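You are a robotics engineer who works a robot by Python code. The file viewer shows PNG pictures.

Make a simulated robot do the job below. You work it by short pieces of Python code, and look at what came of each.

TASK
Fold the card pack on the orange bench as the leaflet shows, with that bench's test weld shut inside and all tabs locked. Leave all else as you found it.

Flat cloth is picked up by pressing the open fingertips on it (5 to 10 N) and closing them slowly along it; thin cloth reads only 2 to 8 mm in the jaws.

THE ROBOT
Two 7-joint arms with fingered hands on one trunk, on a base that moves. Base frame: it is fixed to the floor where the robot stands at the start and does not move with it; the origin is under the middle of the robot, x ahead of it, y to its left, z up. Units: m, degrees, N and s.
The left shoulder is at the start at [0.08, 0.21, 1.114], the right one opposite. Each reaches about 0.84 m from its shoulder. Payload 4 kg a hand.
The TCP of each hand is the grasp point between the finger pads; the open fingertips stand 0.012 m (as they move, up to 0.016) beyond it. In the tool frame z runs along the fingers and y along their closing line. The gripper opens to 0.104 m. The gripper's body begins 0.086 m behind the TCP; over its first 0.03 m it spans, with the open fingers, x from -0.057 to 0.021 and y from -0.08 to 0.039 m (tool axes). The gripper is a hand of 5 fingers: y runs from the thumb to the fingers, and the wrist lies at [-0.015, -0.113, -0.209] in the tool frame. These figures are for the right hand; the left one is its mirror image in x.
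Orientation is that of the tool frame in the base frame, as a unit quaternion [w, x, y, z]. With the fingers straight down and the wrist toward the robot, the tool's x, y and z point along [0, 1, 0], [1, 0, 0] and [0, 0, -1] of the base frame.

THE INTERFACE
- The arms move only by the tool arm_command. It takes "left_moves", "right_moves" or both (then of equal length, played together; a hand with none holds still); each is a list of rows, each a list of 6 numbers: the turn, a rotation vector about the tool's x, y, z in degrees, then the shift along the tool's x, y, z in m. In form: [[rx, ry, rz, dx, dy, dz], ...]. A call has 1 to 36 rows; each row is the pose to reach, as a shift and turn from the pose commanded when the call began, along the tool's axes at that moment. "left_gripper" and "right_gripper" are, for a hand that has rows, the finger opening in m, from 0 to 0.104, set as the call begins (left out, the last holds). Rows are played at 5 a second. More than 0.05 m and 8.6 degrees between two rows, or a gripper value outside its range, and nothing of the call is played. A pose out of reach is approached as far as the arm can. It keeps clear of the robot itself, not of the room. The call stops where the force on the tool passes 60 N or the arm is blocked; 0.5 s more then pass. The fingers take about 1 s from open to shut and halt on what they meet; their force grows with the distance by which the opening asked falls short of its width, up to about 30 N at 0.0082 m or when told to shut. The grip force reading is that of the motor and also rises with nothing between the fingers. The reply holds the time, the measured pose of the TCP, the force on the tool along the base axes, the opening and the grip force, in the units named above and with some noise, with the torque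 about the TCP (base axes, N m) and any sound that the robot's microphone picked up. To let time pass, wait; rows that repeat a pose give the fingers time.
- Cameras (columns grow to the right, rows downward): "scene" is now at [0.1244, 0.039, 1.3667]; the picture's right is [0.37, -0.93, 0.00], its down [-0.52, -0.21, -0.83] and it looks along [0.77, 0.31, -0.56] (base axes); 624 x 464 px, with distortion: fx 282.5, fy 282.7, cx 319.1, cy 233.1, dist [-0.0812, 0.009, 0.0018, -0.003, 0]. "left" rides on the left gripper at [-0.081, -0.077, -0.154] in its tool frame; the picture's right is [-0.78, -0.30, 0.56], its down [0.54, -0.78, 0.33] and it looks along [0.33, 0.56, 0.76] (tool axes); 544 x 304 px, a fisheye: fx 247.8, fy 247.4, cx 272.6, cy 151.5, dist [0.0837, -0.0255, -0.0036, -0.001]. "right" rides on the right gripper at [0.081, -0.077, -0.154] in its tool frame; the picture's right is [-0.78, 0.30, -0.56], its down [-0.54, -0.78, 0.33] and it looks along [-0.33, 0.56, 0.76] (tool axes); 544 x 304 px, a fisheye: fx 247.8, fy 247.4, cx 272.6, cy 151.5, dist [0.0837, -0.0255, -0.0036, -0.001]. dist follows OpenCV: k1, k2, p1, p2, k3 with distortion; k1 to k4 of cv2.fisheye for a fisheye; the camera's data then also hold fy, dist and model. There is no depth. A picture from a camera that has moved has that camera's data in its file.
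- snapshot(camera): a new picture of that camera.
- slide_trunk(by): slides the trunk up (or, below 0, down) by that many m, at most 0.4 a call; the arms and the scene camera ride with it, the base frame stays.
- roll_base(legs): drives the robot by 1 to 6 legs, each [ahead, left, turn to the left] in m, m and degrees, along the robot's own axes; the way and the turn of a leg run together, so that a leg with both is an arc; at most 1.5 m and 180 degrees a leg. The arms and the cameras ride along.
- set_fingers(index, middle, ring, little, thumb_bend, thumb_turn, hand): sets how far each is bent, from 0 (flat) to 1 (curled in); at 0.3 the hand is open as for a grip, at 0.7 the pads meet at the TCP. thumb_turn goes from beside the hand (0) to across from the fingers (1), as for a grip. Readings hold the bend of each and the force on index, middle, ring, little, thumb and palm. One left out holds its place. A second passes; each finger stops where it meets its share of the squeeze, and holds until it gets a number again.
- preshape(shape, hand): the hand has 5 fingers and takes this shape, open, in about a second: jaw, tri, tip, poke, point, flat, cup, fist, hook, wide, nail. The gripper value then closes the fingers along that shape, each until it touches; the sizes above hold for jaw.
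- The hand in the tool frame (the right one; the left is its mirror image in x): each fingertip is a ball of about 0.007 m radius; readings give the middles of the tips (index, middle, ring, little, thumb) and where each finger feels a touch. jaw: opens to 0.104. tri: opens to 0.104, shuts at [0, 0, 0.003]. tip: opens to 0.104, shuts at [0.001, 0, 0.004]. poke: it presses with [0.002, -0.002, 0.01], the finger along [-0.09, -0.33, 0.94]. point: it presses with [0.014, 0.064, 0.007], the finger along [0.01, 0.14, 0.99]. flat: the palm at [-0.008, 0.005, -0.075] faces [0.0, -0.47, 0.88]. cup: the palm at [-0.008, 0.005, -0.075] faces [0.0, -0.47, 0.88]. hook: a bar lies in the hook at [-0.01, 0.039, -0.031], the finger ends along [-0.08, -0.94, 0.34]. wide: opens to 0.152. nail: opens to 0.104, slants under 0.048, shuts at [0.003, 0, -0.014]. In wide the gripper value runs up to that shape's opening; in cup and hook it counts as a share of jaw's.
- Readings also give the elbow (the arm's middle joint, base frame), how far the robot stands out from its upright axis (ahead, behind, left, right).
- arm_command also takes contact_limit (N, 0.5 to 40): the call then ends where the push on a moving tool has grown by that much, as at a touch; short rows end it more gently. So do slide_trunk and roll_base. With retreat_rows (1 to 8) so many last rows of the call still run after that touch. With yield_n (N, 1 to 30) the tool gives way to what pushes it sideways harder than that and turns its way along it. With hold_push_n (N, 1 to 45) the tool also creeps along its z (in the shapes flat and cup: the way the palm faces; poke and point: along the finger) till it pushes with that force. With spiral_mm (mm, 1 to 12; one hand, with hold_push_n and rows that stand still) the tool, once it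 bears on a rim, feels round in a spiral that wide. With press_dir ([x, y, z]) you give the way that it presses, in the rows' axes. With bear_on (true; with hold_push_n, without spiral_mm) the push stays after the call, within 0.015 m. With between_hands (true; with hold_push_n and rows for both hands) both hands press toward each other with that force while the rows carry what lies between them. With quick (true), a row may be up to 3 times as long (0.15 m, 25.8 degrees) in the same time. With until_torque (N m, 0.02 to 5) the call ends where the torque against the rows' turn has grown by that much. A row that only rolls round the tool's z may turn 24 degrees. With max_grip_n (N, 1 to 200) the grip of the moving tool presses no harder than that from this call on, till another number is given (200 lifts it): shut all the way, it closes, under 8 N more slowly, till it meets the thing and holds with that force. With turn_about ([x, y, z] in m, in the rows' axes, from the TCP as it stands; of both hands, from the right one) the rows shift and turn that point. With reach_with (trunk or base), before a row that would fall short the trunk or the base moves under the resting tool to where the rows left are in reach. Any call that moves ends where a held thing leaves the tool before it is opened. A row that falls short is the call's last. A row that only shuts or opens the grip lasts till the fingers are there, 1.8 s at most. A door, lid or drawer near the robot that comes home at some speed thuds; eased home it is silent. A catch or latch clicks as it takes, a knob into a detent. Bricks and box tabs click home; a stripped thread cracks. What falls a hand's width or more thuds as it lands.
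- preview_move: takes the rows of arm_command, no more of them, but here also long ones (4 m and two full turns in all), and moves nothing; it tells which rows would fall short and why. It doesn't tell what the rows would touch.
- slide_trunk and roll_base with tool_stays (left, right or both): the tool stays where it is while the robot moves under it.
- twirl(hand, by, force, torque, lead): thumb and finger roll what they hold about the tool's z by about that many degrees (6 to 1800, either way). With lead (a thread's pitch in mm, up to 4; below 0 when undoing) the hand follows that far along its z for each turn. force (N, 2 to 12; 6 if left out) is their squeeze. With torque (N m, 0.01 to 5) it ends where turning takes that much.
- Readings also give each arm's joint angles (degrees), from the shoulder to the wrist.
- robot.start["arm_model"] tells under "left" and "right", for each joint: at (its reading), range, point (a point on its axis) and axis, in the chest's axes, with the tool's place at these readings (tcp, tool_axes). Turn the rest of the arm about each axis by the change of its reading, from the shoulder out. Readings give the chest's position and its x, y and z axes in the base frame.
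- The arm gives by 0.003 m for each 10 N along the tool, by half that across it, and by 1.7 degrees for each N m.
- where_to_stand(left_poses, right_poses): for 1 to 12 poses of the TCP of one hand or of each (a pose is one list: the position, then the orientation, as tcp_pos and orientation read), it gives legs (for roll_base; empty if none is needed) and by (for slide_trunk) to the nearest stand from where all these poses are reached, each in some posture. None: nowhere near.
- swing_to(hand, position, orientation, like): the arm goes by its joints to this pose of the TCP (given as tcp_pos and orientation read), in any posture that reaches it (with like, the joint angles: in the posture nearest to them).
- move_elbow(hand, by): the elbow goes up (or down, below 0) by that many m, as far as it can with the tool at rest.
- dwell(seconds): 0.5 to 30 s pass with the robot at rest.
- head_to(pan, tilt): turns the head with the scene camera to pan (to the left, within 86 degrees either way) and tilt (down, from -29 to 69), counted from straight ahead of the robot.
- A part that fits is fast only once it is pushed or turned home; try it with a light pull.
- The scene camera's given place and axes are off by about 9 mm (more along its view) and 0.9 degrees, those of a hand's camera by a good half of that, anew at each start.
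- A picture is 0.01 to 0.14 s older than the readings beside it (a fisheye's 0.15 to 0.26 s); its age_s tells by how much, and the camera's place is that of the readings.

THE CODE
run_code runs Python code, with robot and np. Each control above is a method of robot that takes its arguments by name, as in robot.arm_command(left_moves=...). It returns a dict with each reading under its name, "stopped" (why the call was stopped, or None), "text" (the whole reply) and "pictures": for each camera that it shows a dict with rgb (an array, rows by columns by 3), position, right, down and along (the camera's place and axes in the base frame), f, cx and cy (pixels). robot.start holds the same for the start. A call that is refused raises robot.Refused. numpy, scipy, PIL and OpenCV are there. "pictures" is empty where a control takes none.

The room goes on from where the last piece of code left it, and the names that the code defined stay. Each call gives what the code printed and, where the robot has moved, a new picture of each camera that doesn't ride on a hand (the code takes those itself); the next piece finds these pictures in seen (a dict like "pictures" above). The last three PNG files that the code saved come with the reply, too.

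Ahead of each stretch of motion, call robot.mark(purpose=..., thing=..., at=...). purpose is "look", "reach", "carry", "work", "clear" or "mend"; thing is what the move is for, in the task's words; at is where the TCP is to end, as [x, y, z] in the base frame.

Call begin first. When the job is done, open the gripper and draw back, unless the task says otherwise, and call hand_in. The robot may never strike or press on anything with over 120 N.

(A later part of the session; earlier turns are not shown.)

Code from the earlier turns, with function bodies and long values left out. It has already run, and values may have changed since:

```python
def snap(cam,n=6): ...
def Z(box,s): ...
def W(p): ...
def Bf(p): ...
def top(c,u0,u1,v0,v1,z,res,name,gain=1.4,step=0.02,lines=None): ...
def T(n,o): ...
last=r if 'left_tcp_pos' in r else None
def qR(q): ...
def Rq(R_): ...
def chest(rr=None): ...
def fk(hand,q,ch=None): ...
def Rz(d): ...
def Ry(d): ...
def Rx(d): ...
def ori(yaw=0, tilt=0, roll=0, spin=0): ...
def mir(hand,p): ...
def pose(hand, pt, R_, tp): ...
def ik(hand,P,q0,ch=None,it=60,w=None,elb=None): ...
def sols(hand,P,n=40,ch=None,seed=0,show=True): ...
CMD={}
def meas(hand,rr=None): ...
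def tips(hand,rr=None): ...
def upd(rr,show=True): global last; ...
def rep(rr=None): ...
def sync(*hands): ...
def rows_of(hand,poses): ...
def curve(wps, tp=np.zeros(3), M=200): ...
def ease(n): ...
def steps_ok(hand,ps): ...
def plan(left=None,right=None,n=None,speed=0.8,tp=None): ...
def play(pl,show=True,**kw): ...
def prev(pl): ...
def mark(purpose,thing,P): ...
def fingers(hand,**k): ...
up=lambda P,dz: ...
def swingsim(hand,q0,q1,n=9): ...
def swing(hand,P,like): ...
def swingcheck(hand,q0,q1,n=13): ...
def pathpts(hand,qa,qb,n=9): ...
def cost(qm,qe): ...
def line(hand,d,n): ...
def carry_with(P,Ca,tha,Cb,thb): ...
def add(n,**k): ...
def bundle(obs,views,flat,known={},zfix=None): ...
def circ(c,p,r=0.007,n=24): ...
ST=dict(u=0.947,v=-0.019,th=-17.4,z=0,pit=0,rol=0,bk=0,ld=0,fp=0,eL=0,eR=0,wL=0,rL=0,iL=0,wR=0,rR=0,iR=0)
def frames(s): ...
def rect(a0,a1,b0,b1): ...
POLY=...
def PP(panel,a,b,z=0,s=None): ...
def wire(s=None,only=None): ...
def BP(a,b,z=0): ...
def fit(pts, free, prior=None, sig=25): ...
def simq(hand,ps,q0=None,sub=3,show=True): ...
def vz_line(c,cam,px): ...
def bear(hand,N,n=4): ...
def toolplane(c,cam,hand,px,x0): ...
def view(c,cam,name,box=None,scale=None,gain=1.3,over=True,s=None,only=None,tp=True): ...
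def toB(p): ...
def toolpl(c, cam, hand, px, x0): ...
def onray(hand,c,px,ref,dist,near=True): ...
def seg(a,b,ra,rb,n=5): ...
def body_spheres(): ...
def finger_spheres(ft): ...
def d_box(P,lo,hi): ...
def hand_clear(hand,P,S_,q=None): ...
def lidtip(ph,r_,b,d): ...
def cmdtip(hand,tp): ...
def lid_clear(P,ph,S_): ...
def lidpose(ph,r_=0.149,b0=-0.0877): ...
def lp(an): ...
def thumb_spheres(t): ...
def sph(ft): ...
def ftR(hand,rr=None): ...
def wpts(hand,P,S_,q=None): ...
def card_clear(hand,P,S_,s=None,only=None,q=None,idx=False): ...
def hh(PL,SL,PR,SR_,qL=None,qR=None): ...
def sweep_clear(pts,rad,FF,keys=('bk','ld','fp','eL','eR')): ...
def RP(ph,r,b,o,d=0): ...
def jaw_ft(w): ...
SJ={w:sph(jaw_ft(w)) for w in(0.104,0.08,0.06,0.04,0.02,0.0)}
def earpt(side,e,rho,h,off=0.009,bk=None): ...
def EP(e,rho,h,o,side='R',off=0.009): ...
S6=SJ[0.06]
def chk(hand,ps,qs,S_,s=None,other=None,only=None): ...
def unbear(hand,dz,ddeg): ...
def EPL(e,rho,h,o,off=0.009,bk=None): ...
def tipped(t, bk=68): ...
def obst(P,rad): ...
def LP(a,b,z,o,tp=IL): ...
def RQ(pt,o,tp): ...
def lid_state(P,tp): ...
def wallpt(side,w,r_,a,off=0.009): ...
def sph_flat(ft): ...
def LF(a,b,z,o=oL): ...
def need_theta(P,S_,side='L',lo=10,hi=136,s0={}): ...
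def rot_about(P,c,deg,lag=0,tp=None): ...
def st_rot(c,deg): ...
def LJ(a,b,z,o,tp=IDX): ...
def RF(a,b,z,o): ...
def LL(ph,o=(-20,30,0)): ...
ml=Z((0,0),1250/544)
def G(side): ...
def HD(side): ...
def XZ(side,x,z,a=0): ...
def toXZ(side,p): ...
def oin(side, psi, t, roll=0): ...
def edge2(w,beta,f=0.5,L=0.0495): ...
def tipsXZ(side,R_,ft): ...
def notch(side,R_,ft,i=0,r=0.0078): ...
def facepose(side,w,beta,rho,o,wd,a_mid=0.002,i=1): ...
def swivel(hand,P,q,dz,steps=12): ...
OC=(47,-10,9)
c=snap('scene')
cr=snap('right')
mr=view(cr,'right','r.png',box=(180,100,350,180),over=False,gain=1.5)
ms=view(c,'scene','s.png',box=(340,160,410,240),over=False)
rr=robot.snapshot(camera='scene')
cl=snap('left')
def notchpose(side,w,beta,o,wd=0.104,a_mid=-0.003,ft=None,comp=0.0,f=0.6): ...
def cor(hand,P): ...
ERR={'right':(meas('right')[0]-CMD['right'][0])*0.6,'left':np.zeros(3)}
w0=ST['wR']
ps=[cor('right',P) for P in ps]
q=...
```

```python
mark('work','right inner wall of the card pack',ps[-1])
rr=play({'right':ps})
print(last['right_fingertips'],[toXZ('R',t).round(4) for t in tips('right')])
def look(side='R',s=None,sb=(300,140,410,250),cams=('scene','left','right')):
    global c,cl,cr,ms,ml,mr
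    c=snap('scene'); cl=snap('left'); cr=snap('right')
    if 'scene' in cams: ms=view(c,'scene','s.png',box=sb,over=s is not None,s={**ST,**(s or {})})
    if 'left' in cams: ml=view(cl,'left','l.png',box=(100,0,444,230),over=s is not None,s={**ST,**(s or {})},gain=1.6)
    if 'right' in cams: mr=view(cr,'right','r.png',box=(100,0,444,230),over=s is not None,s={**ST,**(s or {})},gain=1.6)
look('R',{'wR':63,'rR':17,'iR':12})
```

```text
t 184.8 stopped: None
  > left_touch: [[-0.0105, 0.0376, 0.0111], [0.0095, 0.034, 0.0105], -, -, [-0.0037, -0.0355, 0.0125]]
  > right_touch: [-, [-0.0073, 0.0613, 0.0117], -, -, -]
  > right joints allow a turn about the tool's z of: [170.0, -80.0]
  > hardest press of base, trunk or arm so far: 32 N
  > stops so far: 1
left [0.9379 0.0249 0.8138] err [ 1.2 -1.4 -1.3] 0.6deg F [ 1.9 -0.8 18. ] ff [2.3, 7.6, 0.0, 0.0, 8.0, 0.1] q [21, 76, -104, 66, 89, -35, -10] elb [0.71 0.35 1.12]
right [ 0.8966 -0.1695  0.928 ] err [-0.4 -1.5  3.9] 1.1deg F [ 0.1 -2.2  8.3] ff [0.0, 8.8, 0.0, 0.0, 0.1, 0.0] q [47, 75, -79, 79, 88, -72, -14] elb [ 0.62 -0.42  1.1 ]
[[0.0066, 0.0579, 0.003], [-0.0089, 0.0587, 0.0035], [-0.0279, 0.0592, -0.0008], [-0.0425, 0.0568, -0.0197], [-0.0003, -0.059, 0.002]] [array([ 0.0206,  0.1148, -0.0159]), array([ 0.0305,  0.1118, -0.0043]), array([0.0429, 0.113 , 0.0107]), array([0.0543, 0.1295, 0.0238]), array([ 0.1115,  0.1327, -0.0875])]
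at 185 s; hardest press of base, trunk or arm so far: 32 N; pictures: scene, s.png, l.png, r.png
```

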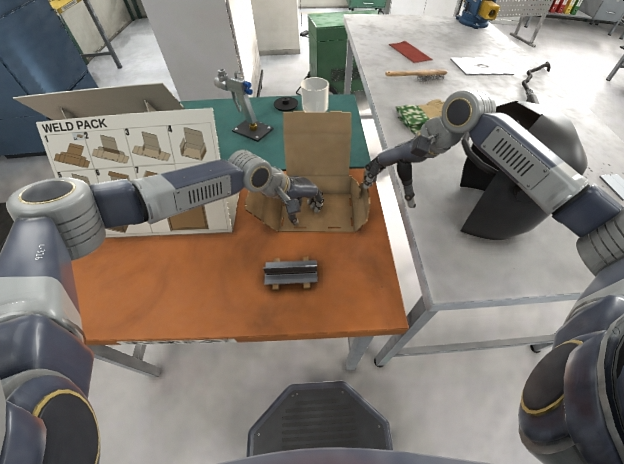

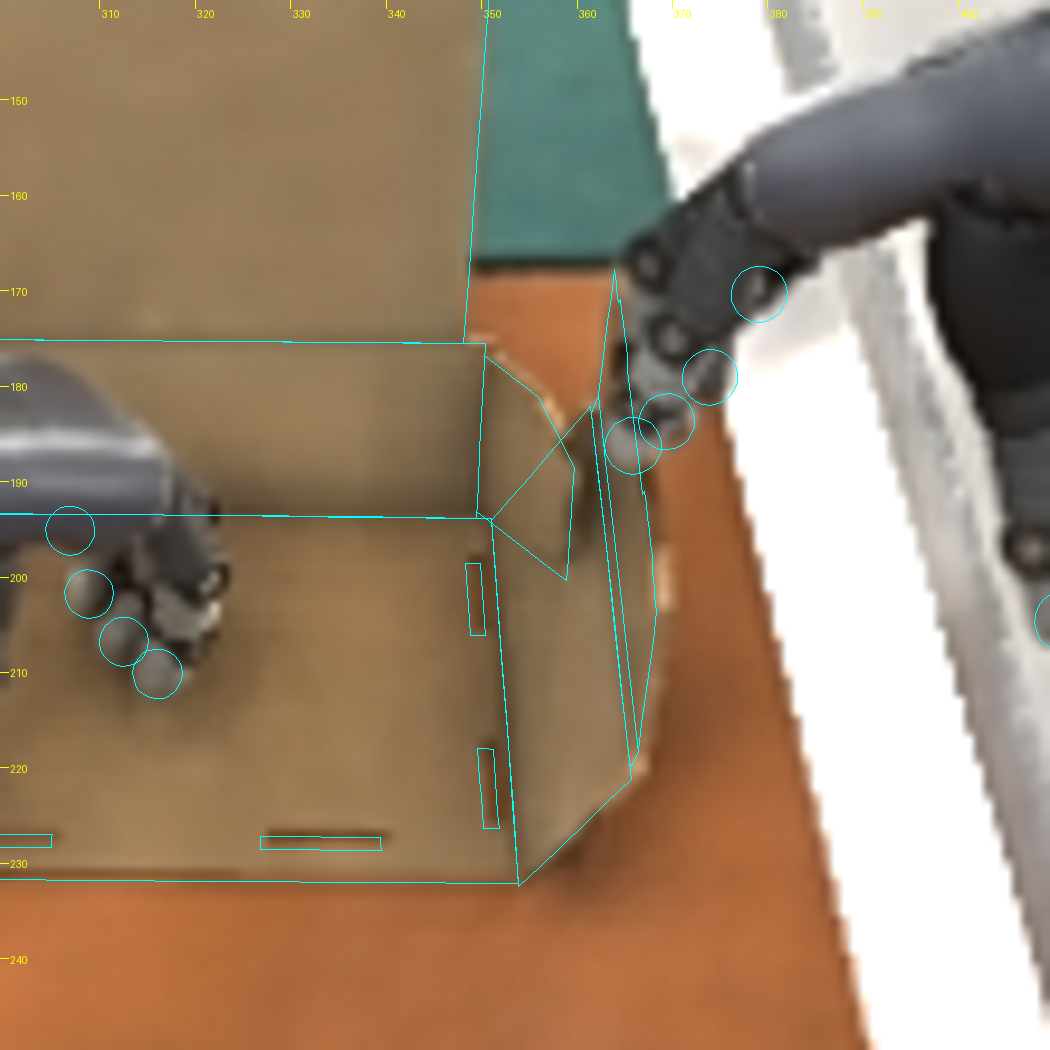

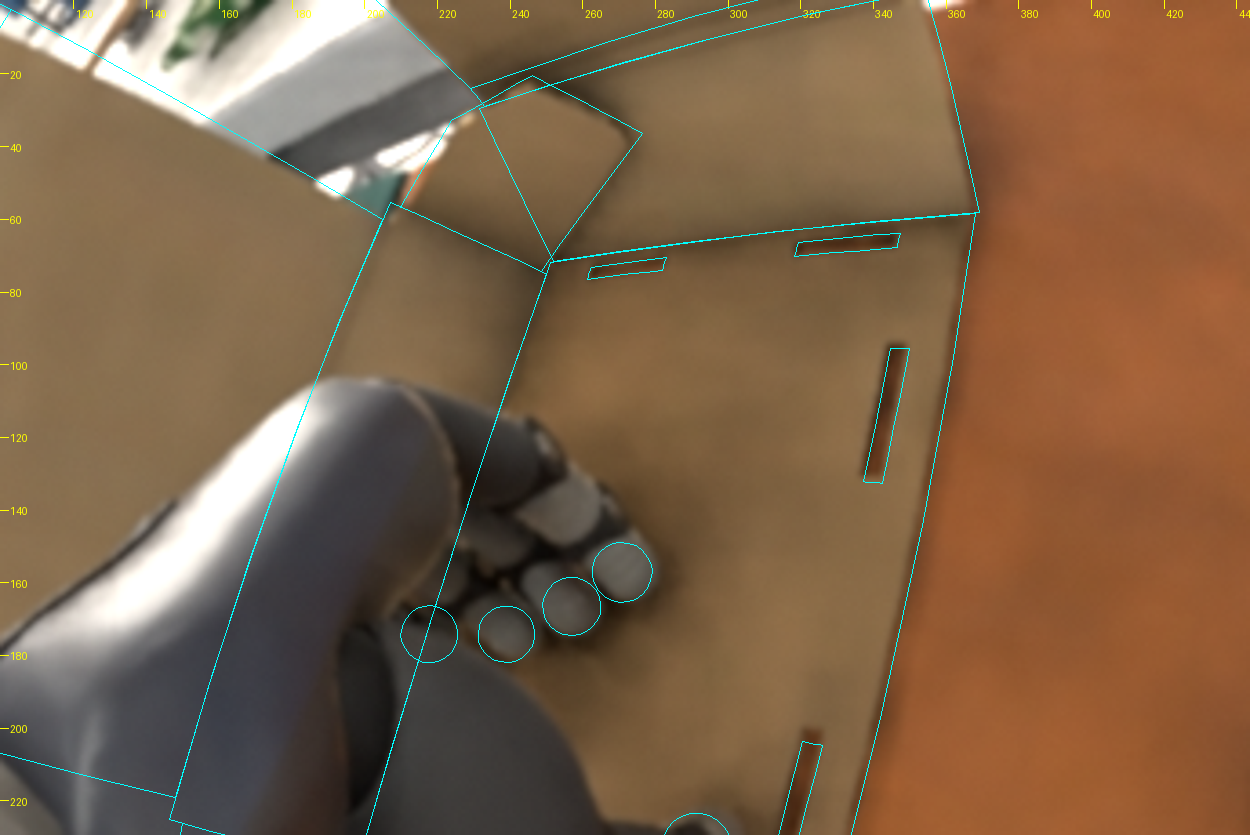

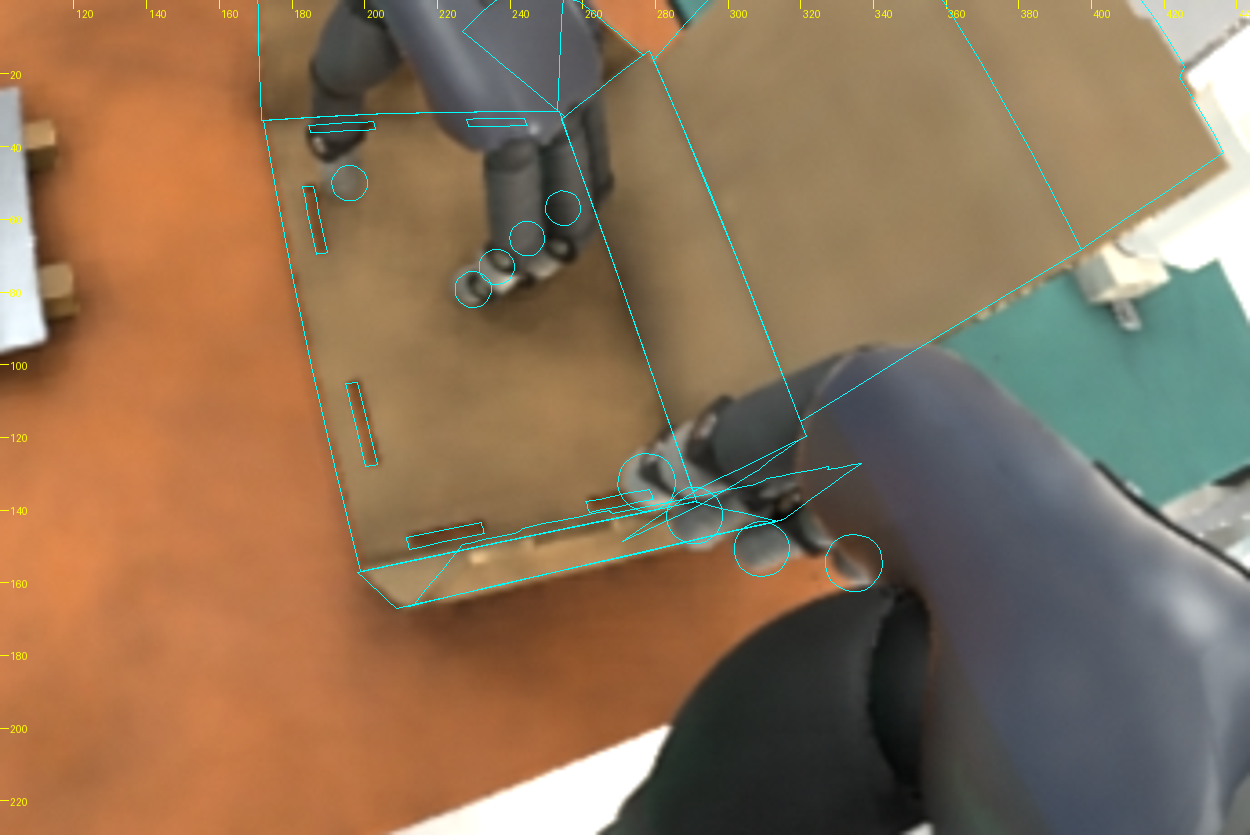

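```python
def np2(side,w,be,o,dx,dz,**k):
    P=notchpose(side,w,be,o,**k); return (P[0]+XZ(side,dx,dz)-XZ(side,0,0),P[1])
way=[np2('R',75,34,(48,-9,7),-0.004,-0.002),np2('R',85,45,(50,-7,4),-0.003,-0.002),np2('R',89,62,(53,-5,0),-0.002,-0.0015),np2('R',90,80,(57,-4,-3),-0.001,-0.001),np2('R',90,97,(62,-3,-4),0,-0.001)]
pl=plan(right=way,n=9)['right']; qs=simq('right',pl,show=False); PLm=meas('left'); qL=np.array(last['left_joint angles'])
for P,q in zip(pl,qs):
    N=notch('R',P[1],jaw_ft(0.104))[0]+toXZ('R',P[0])[:2]
    print(N.round(4),round(np.linalg.norm(N),4),hand_clear('right',P,SJ[0.104],q)['helm'],hh(PLm,S6,P,SJ[0.104],qL,q),card_clear('right',P,SJ[0.104],{'bk':90},['ld','fp'],q),q.round())
mark('work','right inner wall of the card pack',pl[-1])
rr=play({'right':pl})
print(last['right_fingertips'],[toXZ('R',t).round(4) for t in tips('right')])
look('R',{'wR':90,'rR':55,'iR':42,'eR':95,'bk':85})
```

```text
[0.0122 0.1031] 0.1039 0.0808 0.0904 {'ld': 0.0288, 'fp': 0.032} [ 45.  75. -80.  79.  87. -72. -12.]
[-0.0066  0.1038] 0.104 0.0895 0.0722 {'ld': 0.0215, 'fp': 0.0246} [ 43.  75. -81.  80.  85. -70.  -9.]
[-0.026   0.0992] 0.1025 0.0912 0.0523 {'ld': 0.0151, 'fp': 0.0169} [ 42.  75. -82.  82.  82. -67.  -8.]
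[-0.0392  0.0918] 0.0998 0.0903 0.038 {'ld': 0.0091, 'fp': 0.0104} [ 41.  74. -83.  83.  79. -65.  -7.]
[-0.0478  0.0829] 0.0957 0.0899 0.0288 {'ld': 0.0106, 'fp': 0.009} [ 40.  73. -84.  84.  76. -62.  -8.]
[-0.053   0.0731] 0.0903 0.089 0.0233 {'ld': 0.0118, 'fp': 0.0118} [ 40.  72. -86.  84.  75. -60. -10.]
[-0.0554  0.0631] 0.084 0.0882 0.0214 {'ld': 0.0147, 'fp': 0.0157} [ 40.  70. -86.  84.  75. -58. -14.]
[-0.0558  0.0554] 0.0786 0.0873 0.0203 {'ld': 0.0163, 'fp': 0.0198} [ 40.  69. -87.  83.  76. -57. -19.]
[-0.0552  0.0511] 0.0753 0.0869 0.0193 {'ld': 0.0171, 'fp': 0.0224} [ 41.  69. -87.  82.  76. -57. -21.]
t 187.3 stopped: None
  > left_touch: [[-0.0085, 0.0372, 0.0108], [0.0095, 0.0355, 0.011], -, -, [-0.0042, -0.0353, 0.0127]]
  > right_touch: [-, [-0.0071, 0.0613, 0.0109], -, -, -]
  > right joints allow a turn about the tool's z of: [200.0, -130.0]
  > hardest press of base, trunk or arm so far: 32 N
  > stops so far: 1
left [0.9377 0.0252 0.8138] err [ 1.  -1.1 -1.3] 0.6deg F [ 2.4  0.1 17.6] ff [2.3, 7.0, 0.0, 0.1, 8.3, 0.1] q [21, 76, -104, 66, 89, -35, -10] elb [0.71 0.35 1.12]
right [ 0.9106 -0.0956  0.8753] err [1.9 1.4 8.4] 2.7deg F [-1.4 -2.9 16.6] ff [0.2, 17.5, 0.0, 0.1, 0.0, 0.0] q [42, 68, -86, 83, 76, -55, -22] elb [ 0.63 -0.4   1.07]
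[[0.0066, 0.0579, 0.003], [-0.0106, 0.0584, 0.0029], [-0.0279, 0.0592, -0.0008], [-0.0425, 0.0568, -0.0197], [-0.0003, -0.059, 0.002]] [array([-0.0607,  0.0689, -0.0169]), array([-0.0529,  0.0705, -0.0016]), array([-0.0455,  0.0756,  0.0136]), array([-0.0373,  0.0957,  0.0239]), array([ 0.0452,  0.0714, -0.067 ])]
at 188 s; hardest press of base, trunk or arm so far: 32 N; pictures: scene, s.png, l.png, r.png
```

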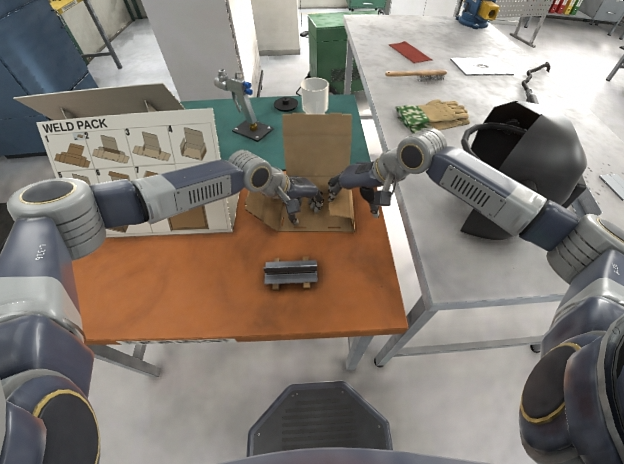

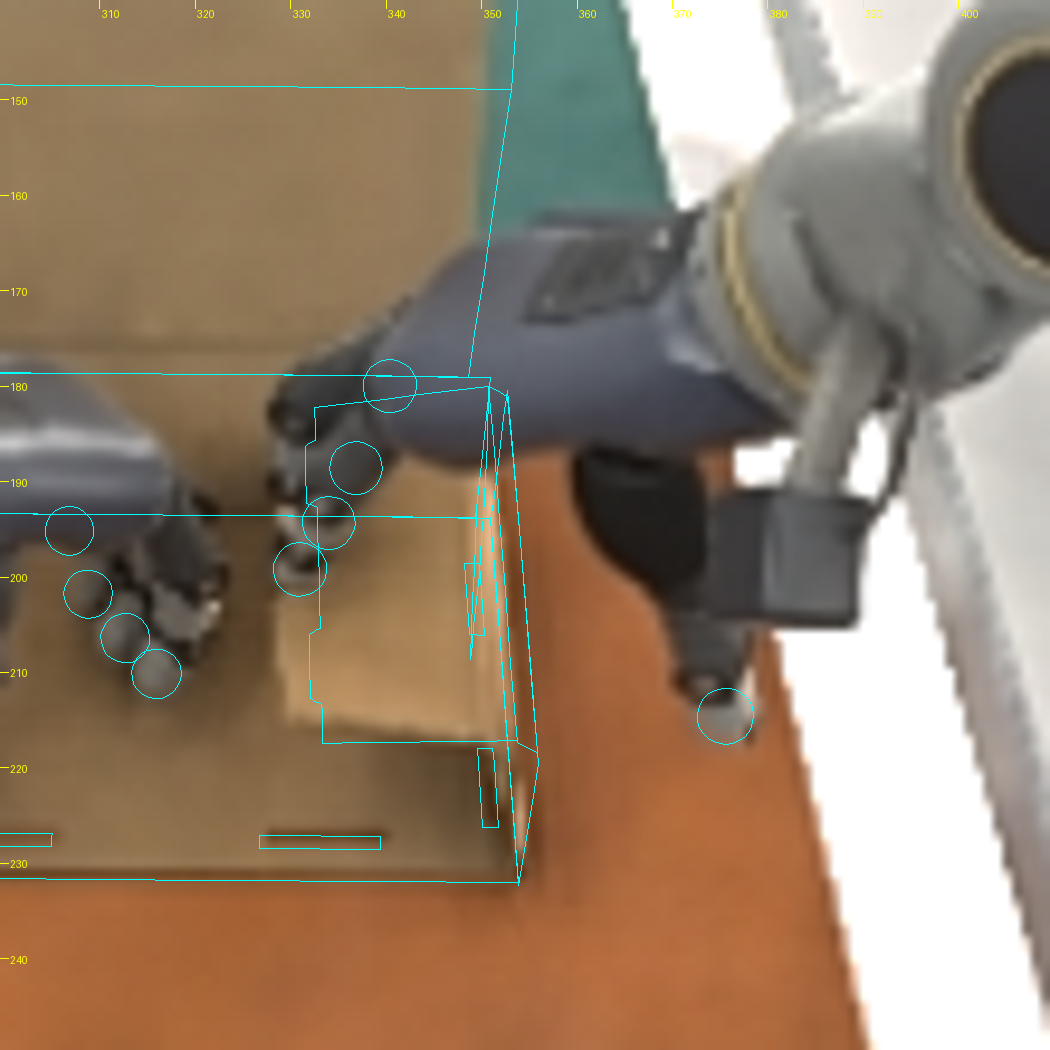

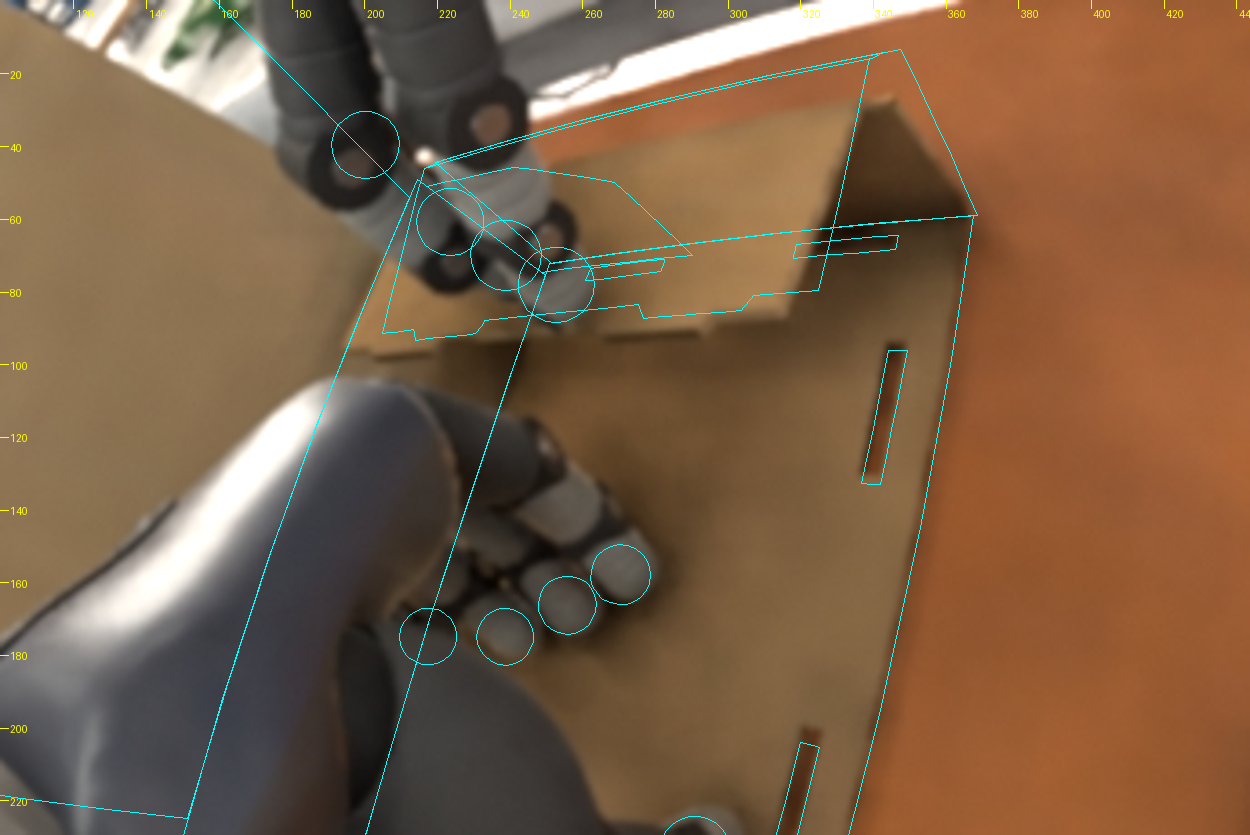

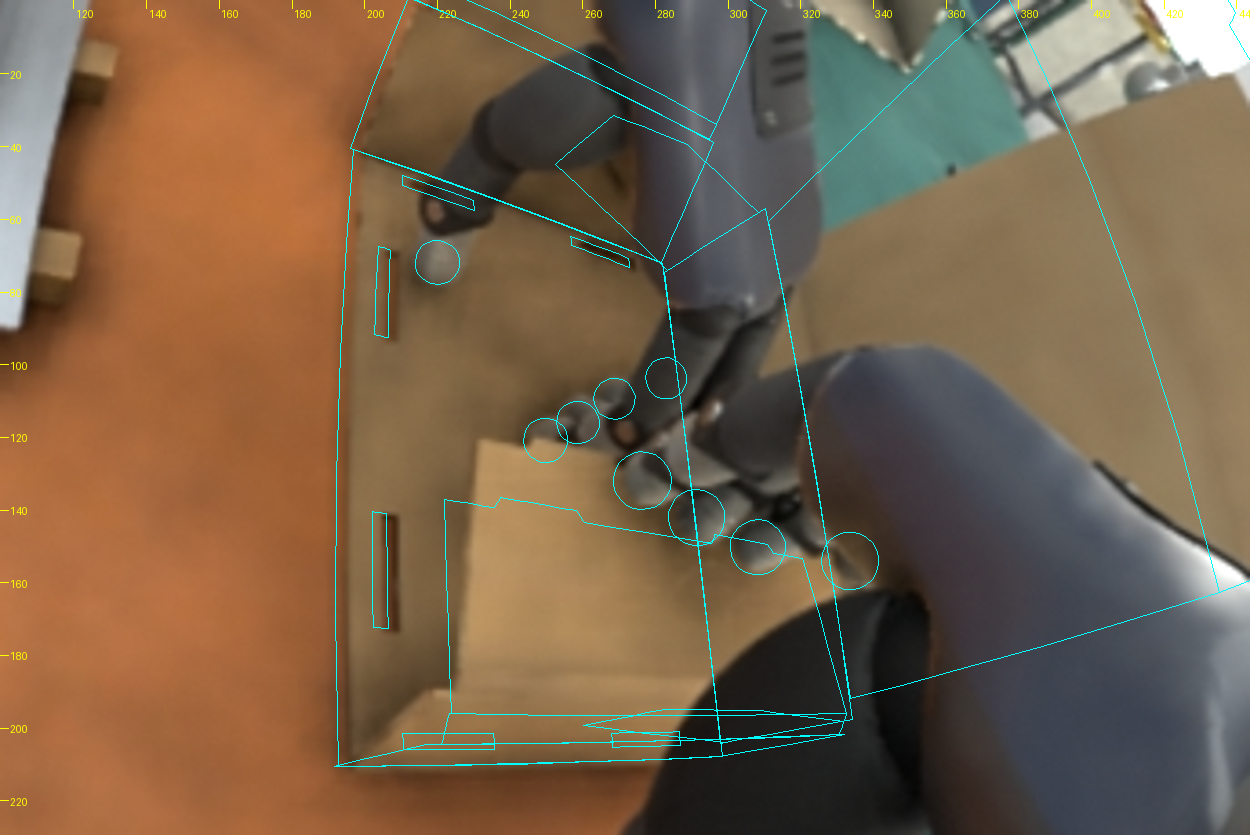

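```python
ml=view(cl,'left','l.png',box=(170,10,380,140),over=False,gain=2.2)
mr=view(cr,'right','r.png',box=(180,90,360,230),over=False,gain=1.8)
ms=view(c,'scene','s.png',box=(265,100,385,240),over=True,s={**ST,'wR':100,'rR':45,'iR':30,'eR':125})
print(POLY['eR'],POLY['bk'])
```

```text
[[(0.002, 0), (0.002, -0.063), (0.035, -0.063), (0.048, -0.038), (0.05, 0)]] [[(0, -0.094), (0.0535, -0.094), (0.0535, 0.094), (0, 0.094), (0, -0.094)]]
at 188 s; hardest press of base, trunk or arm so far: 32 N; pictures: l.png, r.png, s.png
```

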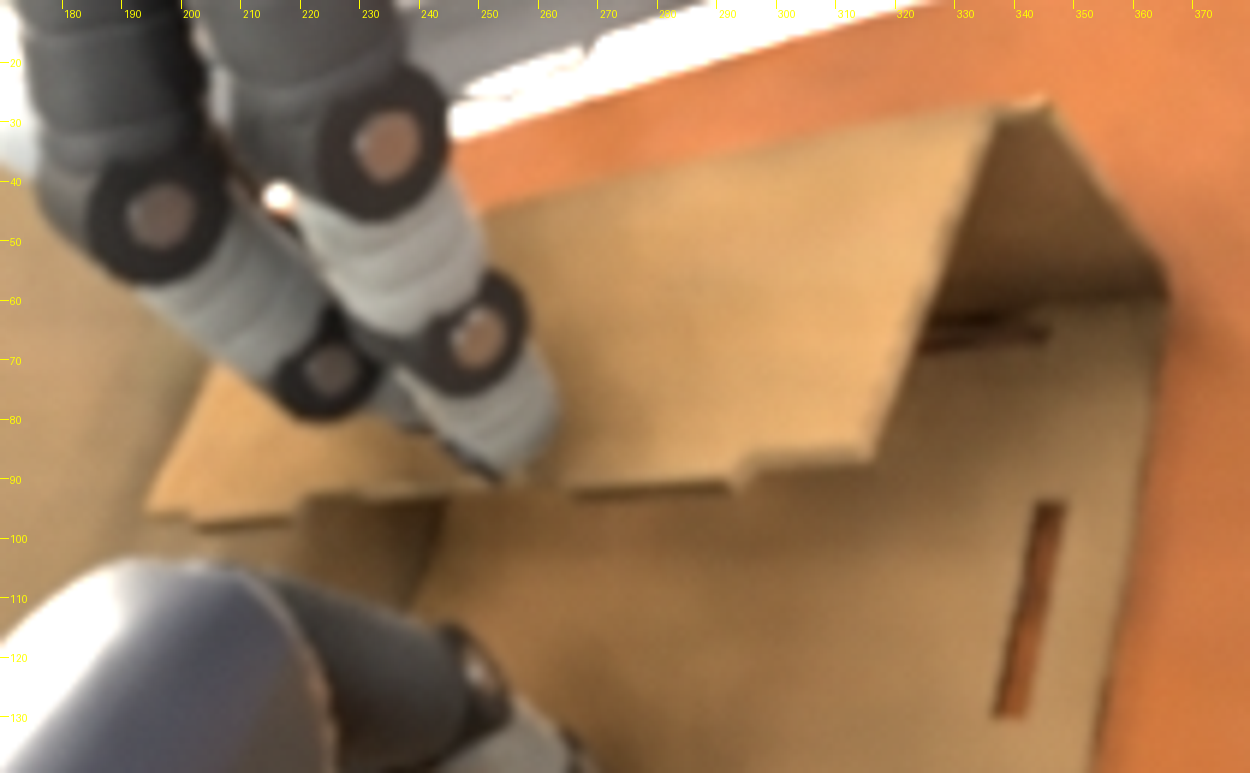

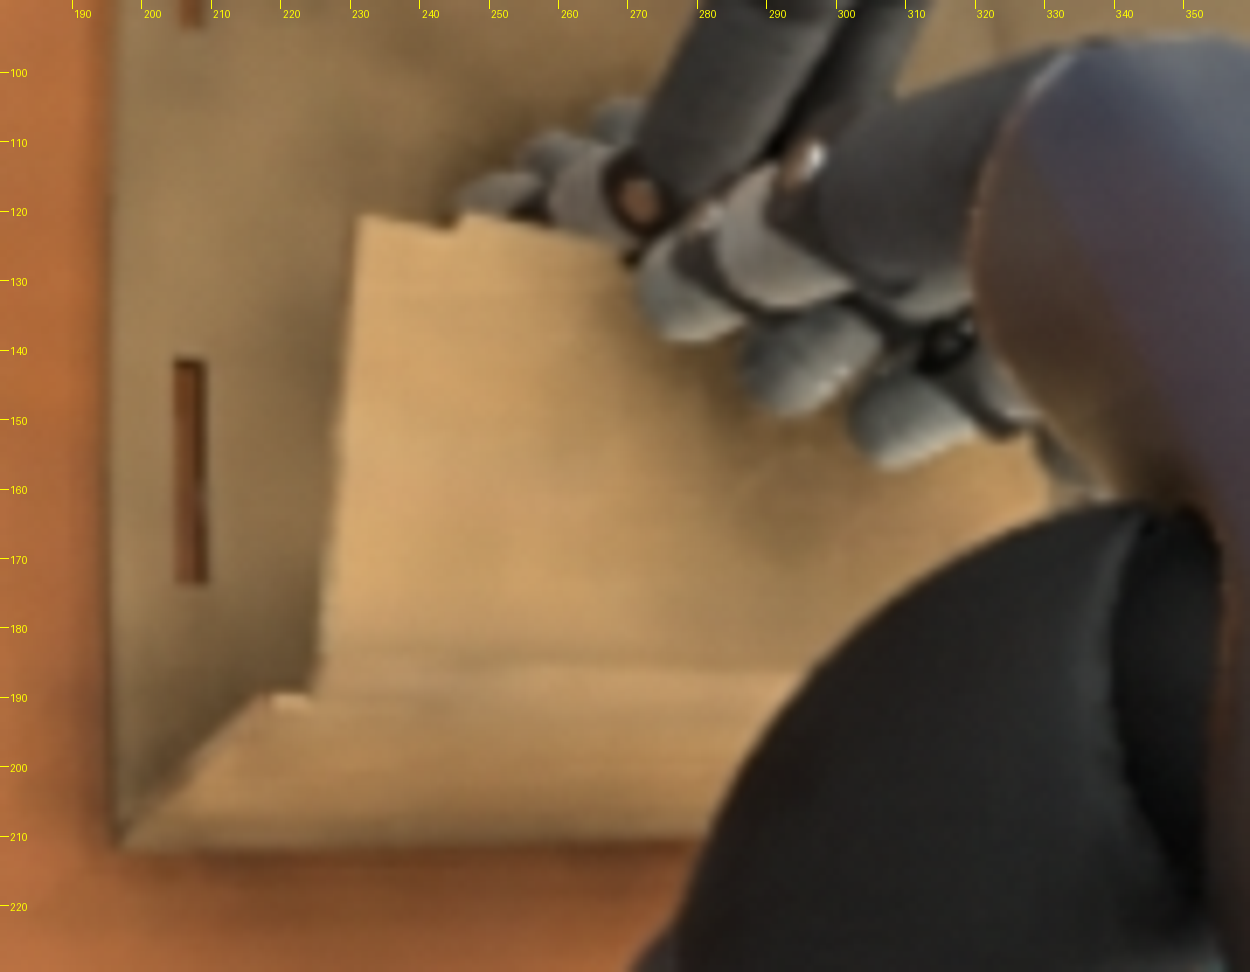

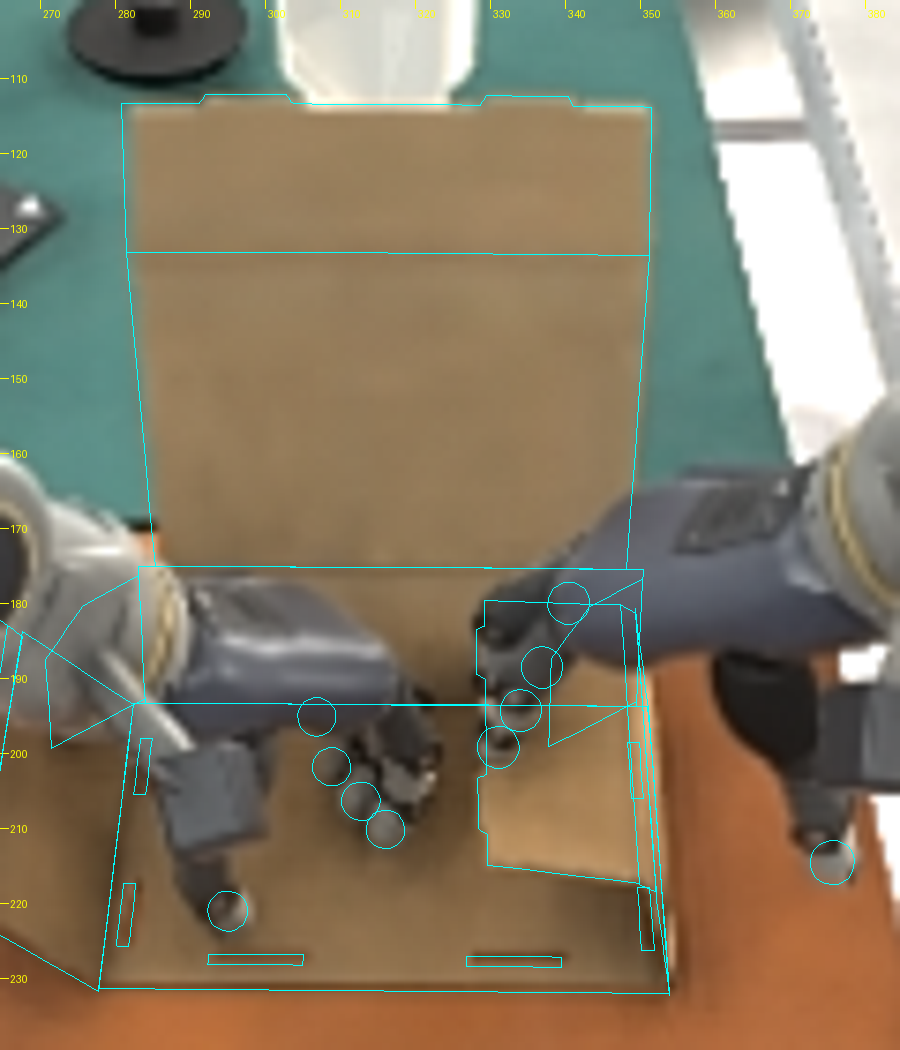

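```python
ms_=Z((265,100),7.5)
ST.update(wR=100,rR=45,iR=30,eR=125)
fit([(cl,'left',ml(875,460),'iR',-0.0645,-0.0495),(cl,'left',ml(145,513),'iR',0.064,-0.0495),(cl,'left',ml(1047,103),'wR',-0.0685,-0.0535),(cl,'left',ml(1037,603),'base',-0.0545,-0.045),(cl,'left',ml(1168,295),'base',-0.0675,-0.0985),
     (c,'scene',ms_(487,862),'iR',-0.0645,-0.0495),(c,'scene',ms_(130,104),'fp',0.05,0.0877),(c,'scene',ms_(651,107),'fp',0.05,-0.0877),(c,'scene',ms_(155,572),'bk',0.0535,0.0877)],['u','v','th','wR','rR','iR','bk','ld'])
def earnotch(side,bk,e,o,wd,ell=0.031,dn=0,r=0.0078,lat=0):
    hand=HD(side); g=G(side); R_=oin(side,*o); p,F=frames({**ST,'bk':bk,'e'+side:e})['e'+side]
    t=F[:,1]*g; s=F[:,0]; n=F[:,2]  # along the top edge, up, inward
    T=np.array([R_@mir(hand,x) for x in jaw_ft(wd)]); Q=np.c_[T@n,T@s]; A,B=Q[0],Q[1]; d=np.linalg.norm(A-B); ee=(A-B)/d; m=np.array([-ee[1],ee[0]]); m*=-np.sign(m[1])
    N=(A+B)/2+m*np.sqrt(max(r*r-d*d/4,0)); E=p+s*(0.0485-dn)+t*ell+n*(lat-0.001)
    return (E-n*N[0]-s*N[1]-t*((T[0]+T[1])@t/2),R_),np.degrees(np.arctan2(m[0],-m[1])),np.degrees(np.arcsin(min(1,d/2/r))),d
PRm=meas('right'); qR_=np.array(last['right_joint angles']); qL=np.array(last['left_joint angles'])
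SJ[0.03]=sph(jaw_ft(0.03)); SJ[0.015]=sph(jaw_ft(0.015))
for wd in (0.015,0.03):
  for bk,e,os_ in [(63,65,[(65,5,20),(60,10,25),(70,10,20),(55,0,30)]),(90,90,[(50,10,5),(45,15,10),(55,20,5),(50,5,15)])]:
    for o in os_:
        P,ax,ha,d=earnotch('L',bk,e,o,wd); q,er=ik('left',P,qL); s={'bk':bk,'eL':e}
        cc_=card_clear('left',P,SJ[wd],s,['bk','ld','fp','wL','iL'],q)
        print(wd,bk,o,'ax %.0f half %.0f'%(ax,ha),cc_,'leaf',hand_clear('left',P,SJ[wd],q)['leaf'],'hh',hh(P,SJ[wd],PRm,SJ[0.104],q,qR_),q.round().astype(int).tolist(),round(er,3))
```

```text
{'u': 0.9571, 'v': -0.0086, 'th': -4.2, 'wR': 103.9, 'rR': 24.7, 'iR': 48.5, 'bk': 73.7, 'ld': 2.5} res [ 2.  -0.3 -2.1  0.4 -0.8 -0.2 -1.9  1.5  0.9 -1.3 -0.3  1.3 -1.  -0.8  2.7 -0.3  0.7 -0.1]
0.015 63 (65, 5, 20) ax -6 half 53 {'bk': 0.0172, 'ld': 0.0057, 'fp': 0.0386, 'wL': 0.013, 'iL': 0.0059} leaf -0.045 hh 0.1347 [4, 77, -79, 2, 125, -80, -72] 0.027
0.015 63 (60, 10, 25) ax 2 half 57 {'bk': 0.0178, 'ld': 0.007, 'fp': 0.0497, 'wL': 0.0106, 'iL': 0.0037} leaf -0.0495 hh 0.1416 [6, 75, -76, 2, 128, -79, -69] 0.022
0.015 63 (70, 10, 20) ax -8 half 47 {'bk': 0.0166, 'ld': 0.0066, 'fp': 0.0407, 'wL': 0.0111, 'iL': 0.0021} leaf -0.0562 hh 0.1353 [5, 76, -77, 2, 127, -82, -78] 0.034
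0.015 63 (55, 0, 30) ax 9 half 61 {'bk': 0.0152, 'ld': 0.0019, 'fp': 0.0407, 'wL': 0.0148, 'iL': 0.0085} leaf -0.0587 hh 0.1428 [5, 77, -81, 2, 127, -81, -60] 0.037
0.015 90 (50, 10, 5) ax 9 half 43 {'bk': 0.014, 'ld': -0.0029, 'fp': 0.0329, 'wL': 0.0132, 'iL': 0.0141} leaf 0.0125 hh 0.1083 [31, 71, -90, 56, 109, -43, -43] 0.0
0.015 90 (45, 15, 10) ax 15 half 49 {'bk': 0.0145, 'ld': -0.0023, 'fp': 0.0363, 'wL': 0.0128, 'iL': 0.0134} leaf 0.0122 hh 0.1142 [34, 68, -88, 58, 111, -39, -41] 0.0
0.015 90 (55, 20, 5) ax 10 half 37 {'bk': 0.0135, 'ld': 0.0015, 'fp': 0.0409, 'wL': 0.0088, 'iL': 0.0069} leaf 0.0058 hh 0.1113 [33, 64, -82, 54, 116, -45, -62] 0.0
0.015 90 (50, 5, 15) ax 25 half 46 {'bk': 0.0109, 'ld': -0.0086, 'fp': 0.0284, 'wL': 0.0137, 'iL': 0.0146} leaf 0.0028 hh 0.1139 [23, 73, -87, 41, 117, -56, -46] 0.0
0.03 63 (65, 5, 20) ax -6 half 53 {'bk': 0.0181, 'ld': 0.0077, 'fp': 0.0451, 'wL': 0.0152, 'iL': -0.0046} leaf -0.044 hh 0.1364 [5, 77, -80, 2, 125, -81, -73] 0.025
0.03 63 (60, 10, 25) ax 2 half 57 {'bk': 0.0187, 'ld': 0.0099, 'fp': 0.0568, 'wL': 0.0106, 'iL': -0.0058} leaf -0.0469 hh 0.1428 [7, 75, -76, 2, 129, -79, -70] 0.02
0.03 63 (70, 10, 20) ax -8 half 47 {'bk': 0.0166, 'ld': 0.0097, 'fp': 0.0475, 'wL': 0.013, 'iL': -0.0083} leaf -0.0547 hh 0.1373 [6, 76, -77, 2, 127, -82, -78] 0.032
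0.03 63 (55, 0, 30) ax 9 half 61 {'bk': 0.0162, 'ld': 0.0048, 'fp': 0.0471, 'wL': 0.0167, 'iL': -0.001} leaf -0.0555 hh 0.1438 [5, 77, -81, 2, 127, -82, -60] 0.035
0.03 90 (50, 10, 5) ax 9 half 43 {'bk': 0.0148, 'ld': -0.0013, 'fp': 0.0379, 'wL': 0.0035, 'iL': 0.004} leaf 0.015 hh 0.1096 [32, 71, -90, 57, 109, -43, -43] 0.0
0.03 90 (45, 15, 10) ax 15 half 49 {'bk': 0.0154, 'ld': 0.0006, 'fp': 0.0425, 'wL': 0.0031, 'iL': 0.0042} leaf 0.0155 hh 0.1154 [35, 67, -89, 60, 111, -39, -41] 0.0
0.03 90 (55, 20, 5) ax 10 half 37 {'bk': 0.0136, 'ld': 0.0035, 'fp': 0.0474, 'wL': -0.0022, 'iL': -0.0035} leaf 0.0078 hh 0.1131 [34, 64, -82, 54, 116, -45, -62] 0.0
0.03 90 (50, 5, 15) ax 25 half 46 {'bk': 0.0121, 'ld': -0.0064, 'fp': 0.0323, 'wL': 0.006, 'iL': 0.0043} leaf 0.0008 hh 0.1153 [25, 73, -87, 43, 117, -56, -46] 0.0
at 188 s; hardest press of base, trunk or arm so far: 32 N; pictures: none, as the robot has not moved
```

```python
ST.update(bk=63,ld=16)
mr=view(cr,'right','r.png',box=(240,0,480,130),over=True,gain=2.0,only=['base','bk','ld','fp','eL'])
ml=view(cl,'left','l.png',box=(0,0,290,304),over=True,gain=1.9,only=['base','bk','ld','fp','eL'])
ms=view(c,'scene','s.png',box=(235,100,365,240),over=False,gain=1.5)
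def earnotch(side,bk,e,o,wd,ell=0.031,dn=0,r=0.0078,lat=0,j=1):
    hand=HD(side); g=G(side); R_=oin(side,*o); p,F=frames({**ST,'bk':bk,'e'+side:e})['e'+side]
    t=F[:,1]*g; s=F[:,0]; n=F[:,2]
    T=np.array([R_@mir(hand,x) for x in jaw_ft(wd)]); Q=np.c_[T@n,T@s]; A,B=Q[0],Q[j]; d=np.linalg.norm(A-B); ee=(A-B)/d; m=np.array([-ee[1],ee[0]]); m*=-np.sign(m[1])
    N=(A+B)/2+m*np.sqrt(max(r*r-d*d/4,0)); E=p+s*(0.0485-dn)+t*ell+n*(lat-0.001)
    return (E-n*N[0]-s*N[1]-t*((T[0]+T[j])@t/2),R_),np.degrees(np.arctan2(m[0],-m[1])),np.degrees(np.arcsin(min(1,d/2/r))),(np.c_[Q-N,T@t-(T[0]+T[j])@t/2+ell]*1000).round(0)[[0,1,4]].tolist()
for wd in (0.015,):
  for bk,e,os_ in [(63,65,[(50,10,0),(55,10,-5),(55,20,0),(45,15,5),(45,25,5),(35,20,5)]),(90,90,[(45,15,0),(40,20,5),(35,20,0)])]:
    for o in os_:
        P,ax,ha,d=earnotch('L',bk,e,o,wd); q,er=ik('left',P,qL); s={'bk':bk,'eL':e}
        cc_=card_clear('left',P,SJ[wd],s,['ld','wL','iL'],q)
        print(wd,bk,o,'ax %.0f half %.0f'%(ax,ha),d,cc_,'leaf',hand_clear('left',P,SJ[wd],q)['leaf'],q.round().astype(int).tolist(),round(er,3))
```

```text
0.015 63 (50, 10, 0) ax -22 half 90 [[7.0, -3.0, 34.0], [-7.0, 3.0, 28.0], [-12.0, -13.0, 56.0]] {'ld': 0.0068, 'wL': 0.0063, 'iL': 0.0048} leaf 0.0087 [28, 72, -89, 51, 109, -42, -47] 0.0
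0.015 63 (55, 10, -5) ax -29 half 83 [[7.0, -3.0, 35.0], [-6.0, 5.0, 27.0], [-14.0, -11.0, 55.0]] {'ld': 0.0092, 'wL': 0.0064, 'iL': 0.004} leaf 0.0111 [28, 72, -88, 51, 108, -42, -54] 0.0
0.015 63 (55, 20, 0) ax -25 half 77 [[8.0, -2.0, 35.0], [-6.0, 5.0, 27.0], [-14.0, -15.0, 52.0]] {'ld': 0.013, 'wL': 0.003, 'iL': -0.0004} leaf -0.0105 [30, 65, -79, 48, 117, -45, -68] 0.0
0.015 63 (45, 15, 5) ax -15 half 90 [[8.0, -2.0, 34.0], [-8.0, 2.0, 28.0], [-10.0, -16.0, 55.0]] {'ld': 0.0101, 'wL': 0.0057, 'iL': 0.0057} leaf -0.0014 [31, 69, -87, 53, 110, -39, -46] 0.0
0.015 63 (45, 25, 5) ax -15 half 90 [[8.0, -2.0, 34.0], [-8.0, 2.0, 28.0], [-9.0, -20.0, 52.0]] {'ld': 0.0173, 'wL': 0.0031, 'iL': 0.0008} leaf -0.0029 [35, 61, -80, 55, 114, -35, -58] 0.0
0.015 63 (35, 20, 5) ax -11 half 90 [[8.0, -2.0, 33.0], [-8.0, 2.0, 29.0], [-5.0, -19.0, 54.0]] {'ld': 0.0161, 'wL': 0.0073, 'iL': 0.0083} leaf 0.0111 [36, 68, -94, 63, 99, -23, -26] 0.0
0.015 90 (45, 15, 0) ax 1 half 48 [[6.0, 5.0, 37.0], [-6.0, 5.0, 25.0], [-19.0, -1.0, 54.0]] {'ld': -0.0086, 'wL': 0.013, 'iL': 0.0147} leaf 0.0271 [36, 71, -95, 66, 100, -30, -33] 0.0
0.015 90 (40, 20, 5) ax 7 half 54 [[6.0, 5.0, 37.0], [-7.0, 4.0, 25.0], [-17.0, -4.0, 55.0]] {'ld': -0.0031, 'wL': 0.0128, 'iL': 0.014} leaf 0.0232 [39, 67, -95, 68, 102, -25, -32] 0.0
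0.015 90 (35, 20, 0) ax 0 half 61 [[7.0, 4.0, 36.0], [-7.0, 4.0, 26.0], [-15.0, -5.0, 56.0]] {'ld': -0.0044, 'wL': 0.0137, 'iL': 0.0156} leaf 0.0325 [38, 73, -105, 74, 73, -14, 5] 0.0
at 188 s; hardest press of base, trunk or arm so far: 32 N; pictures: r.png, l.png, s.png
```

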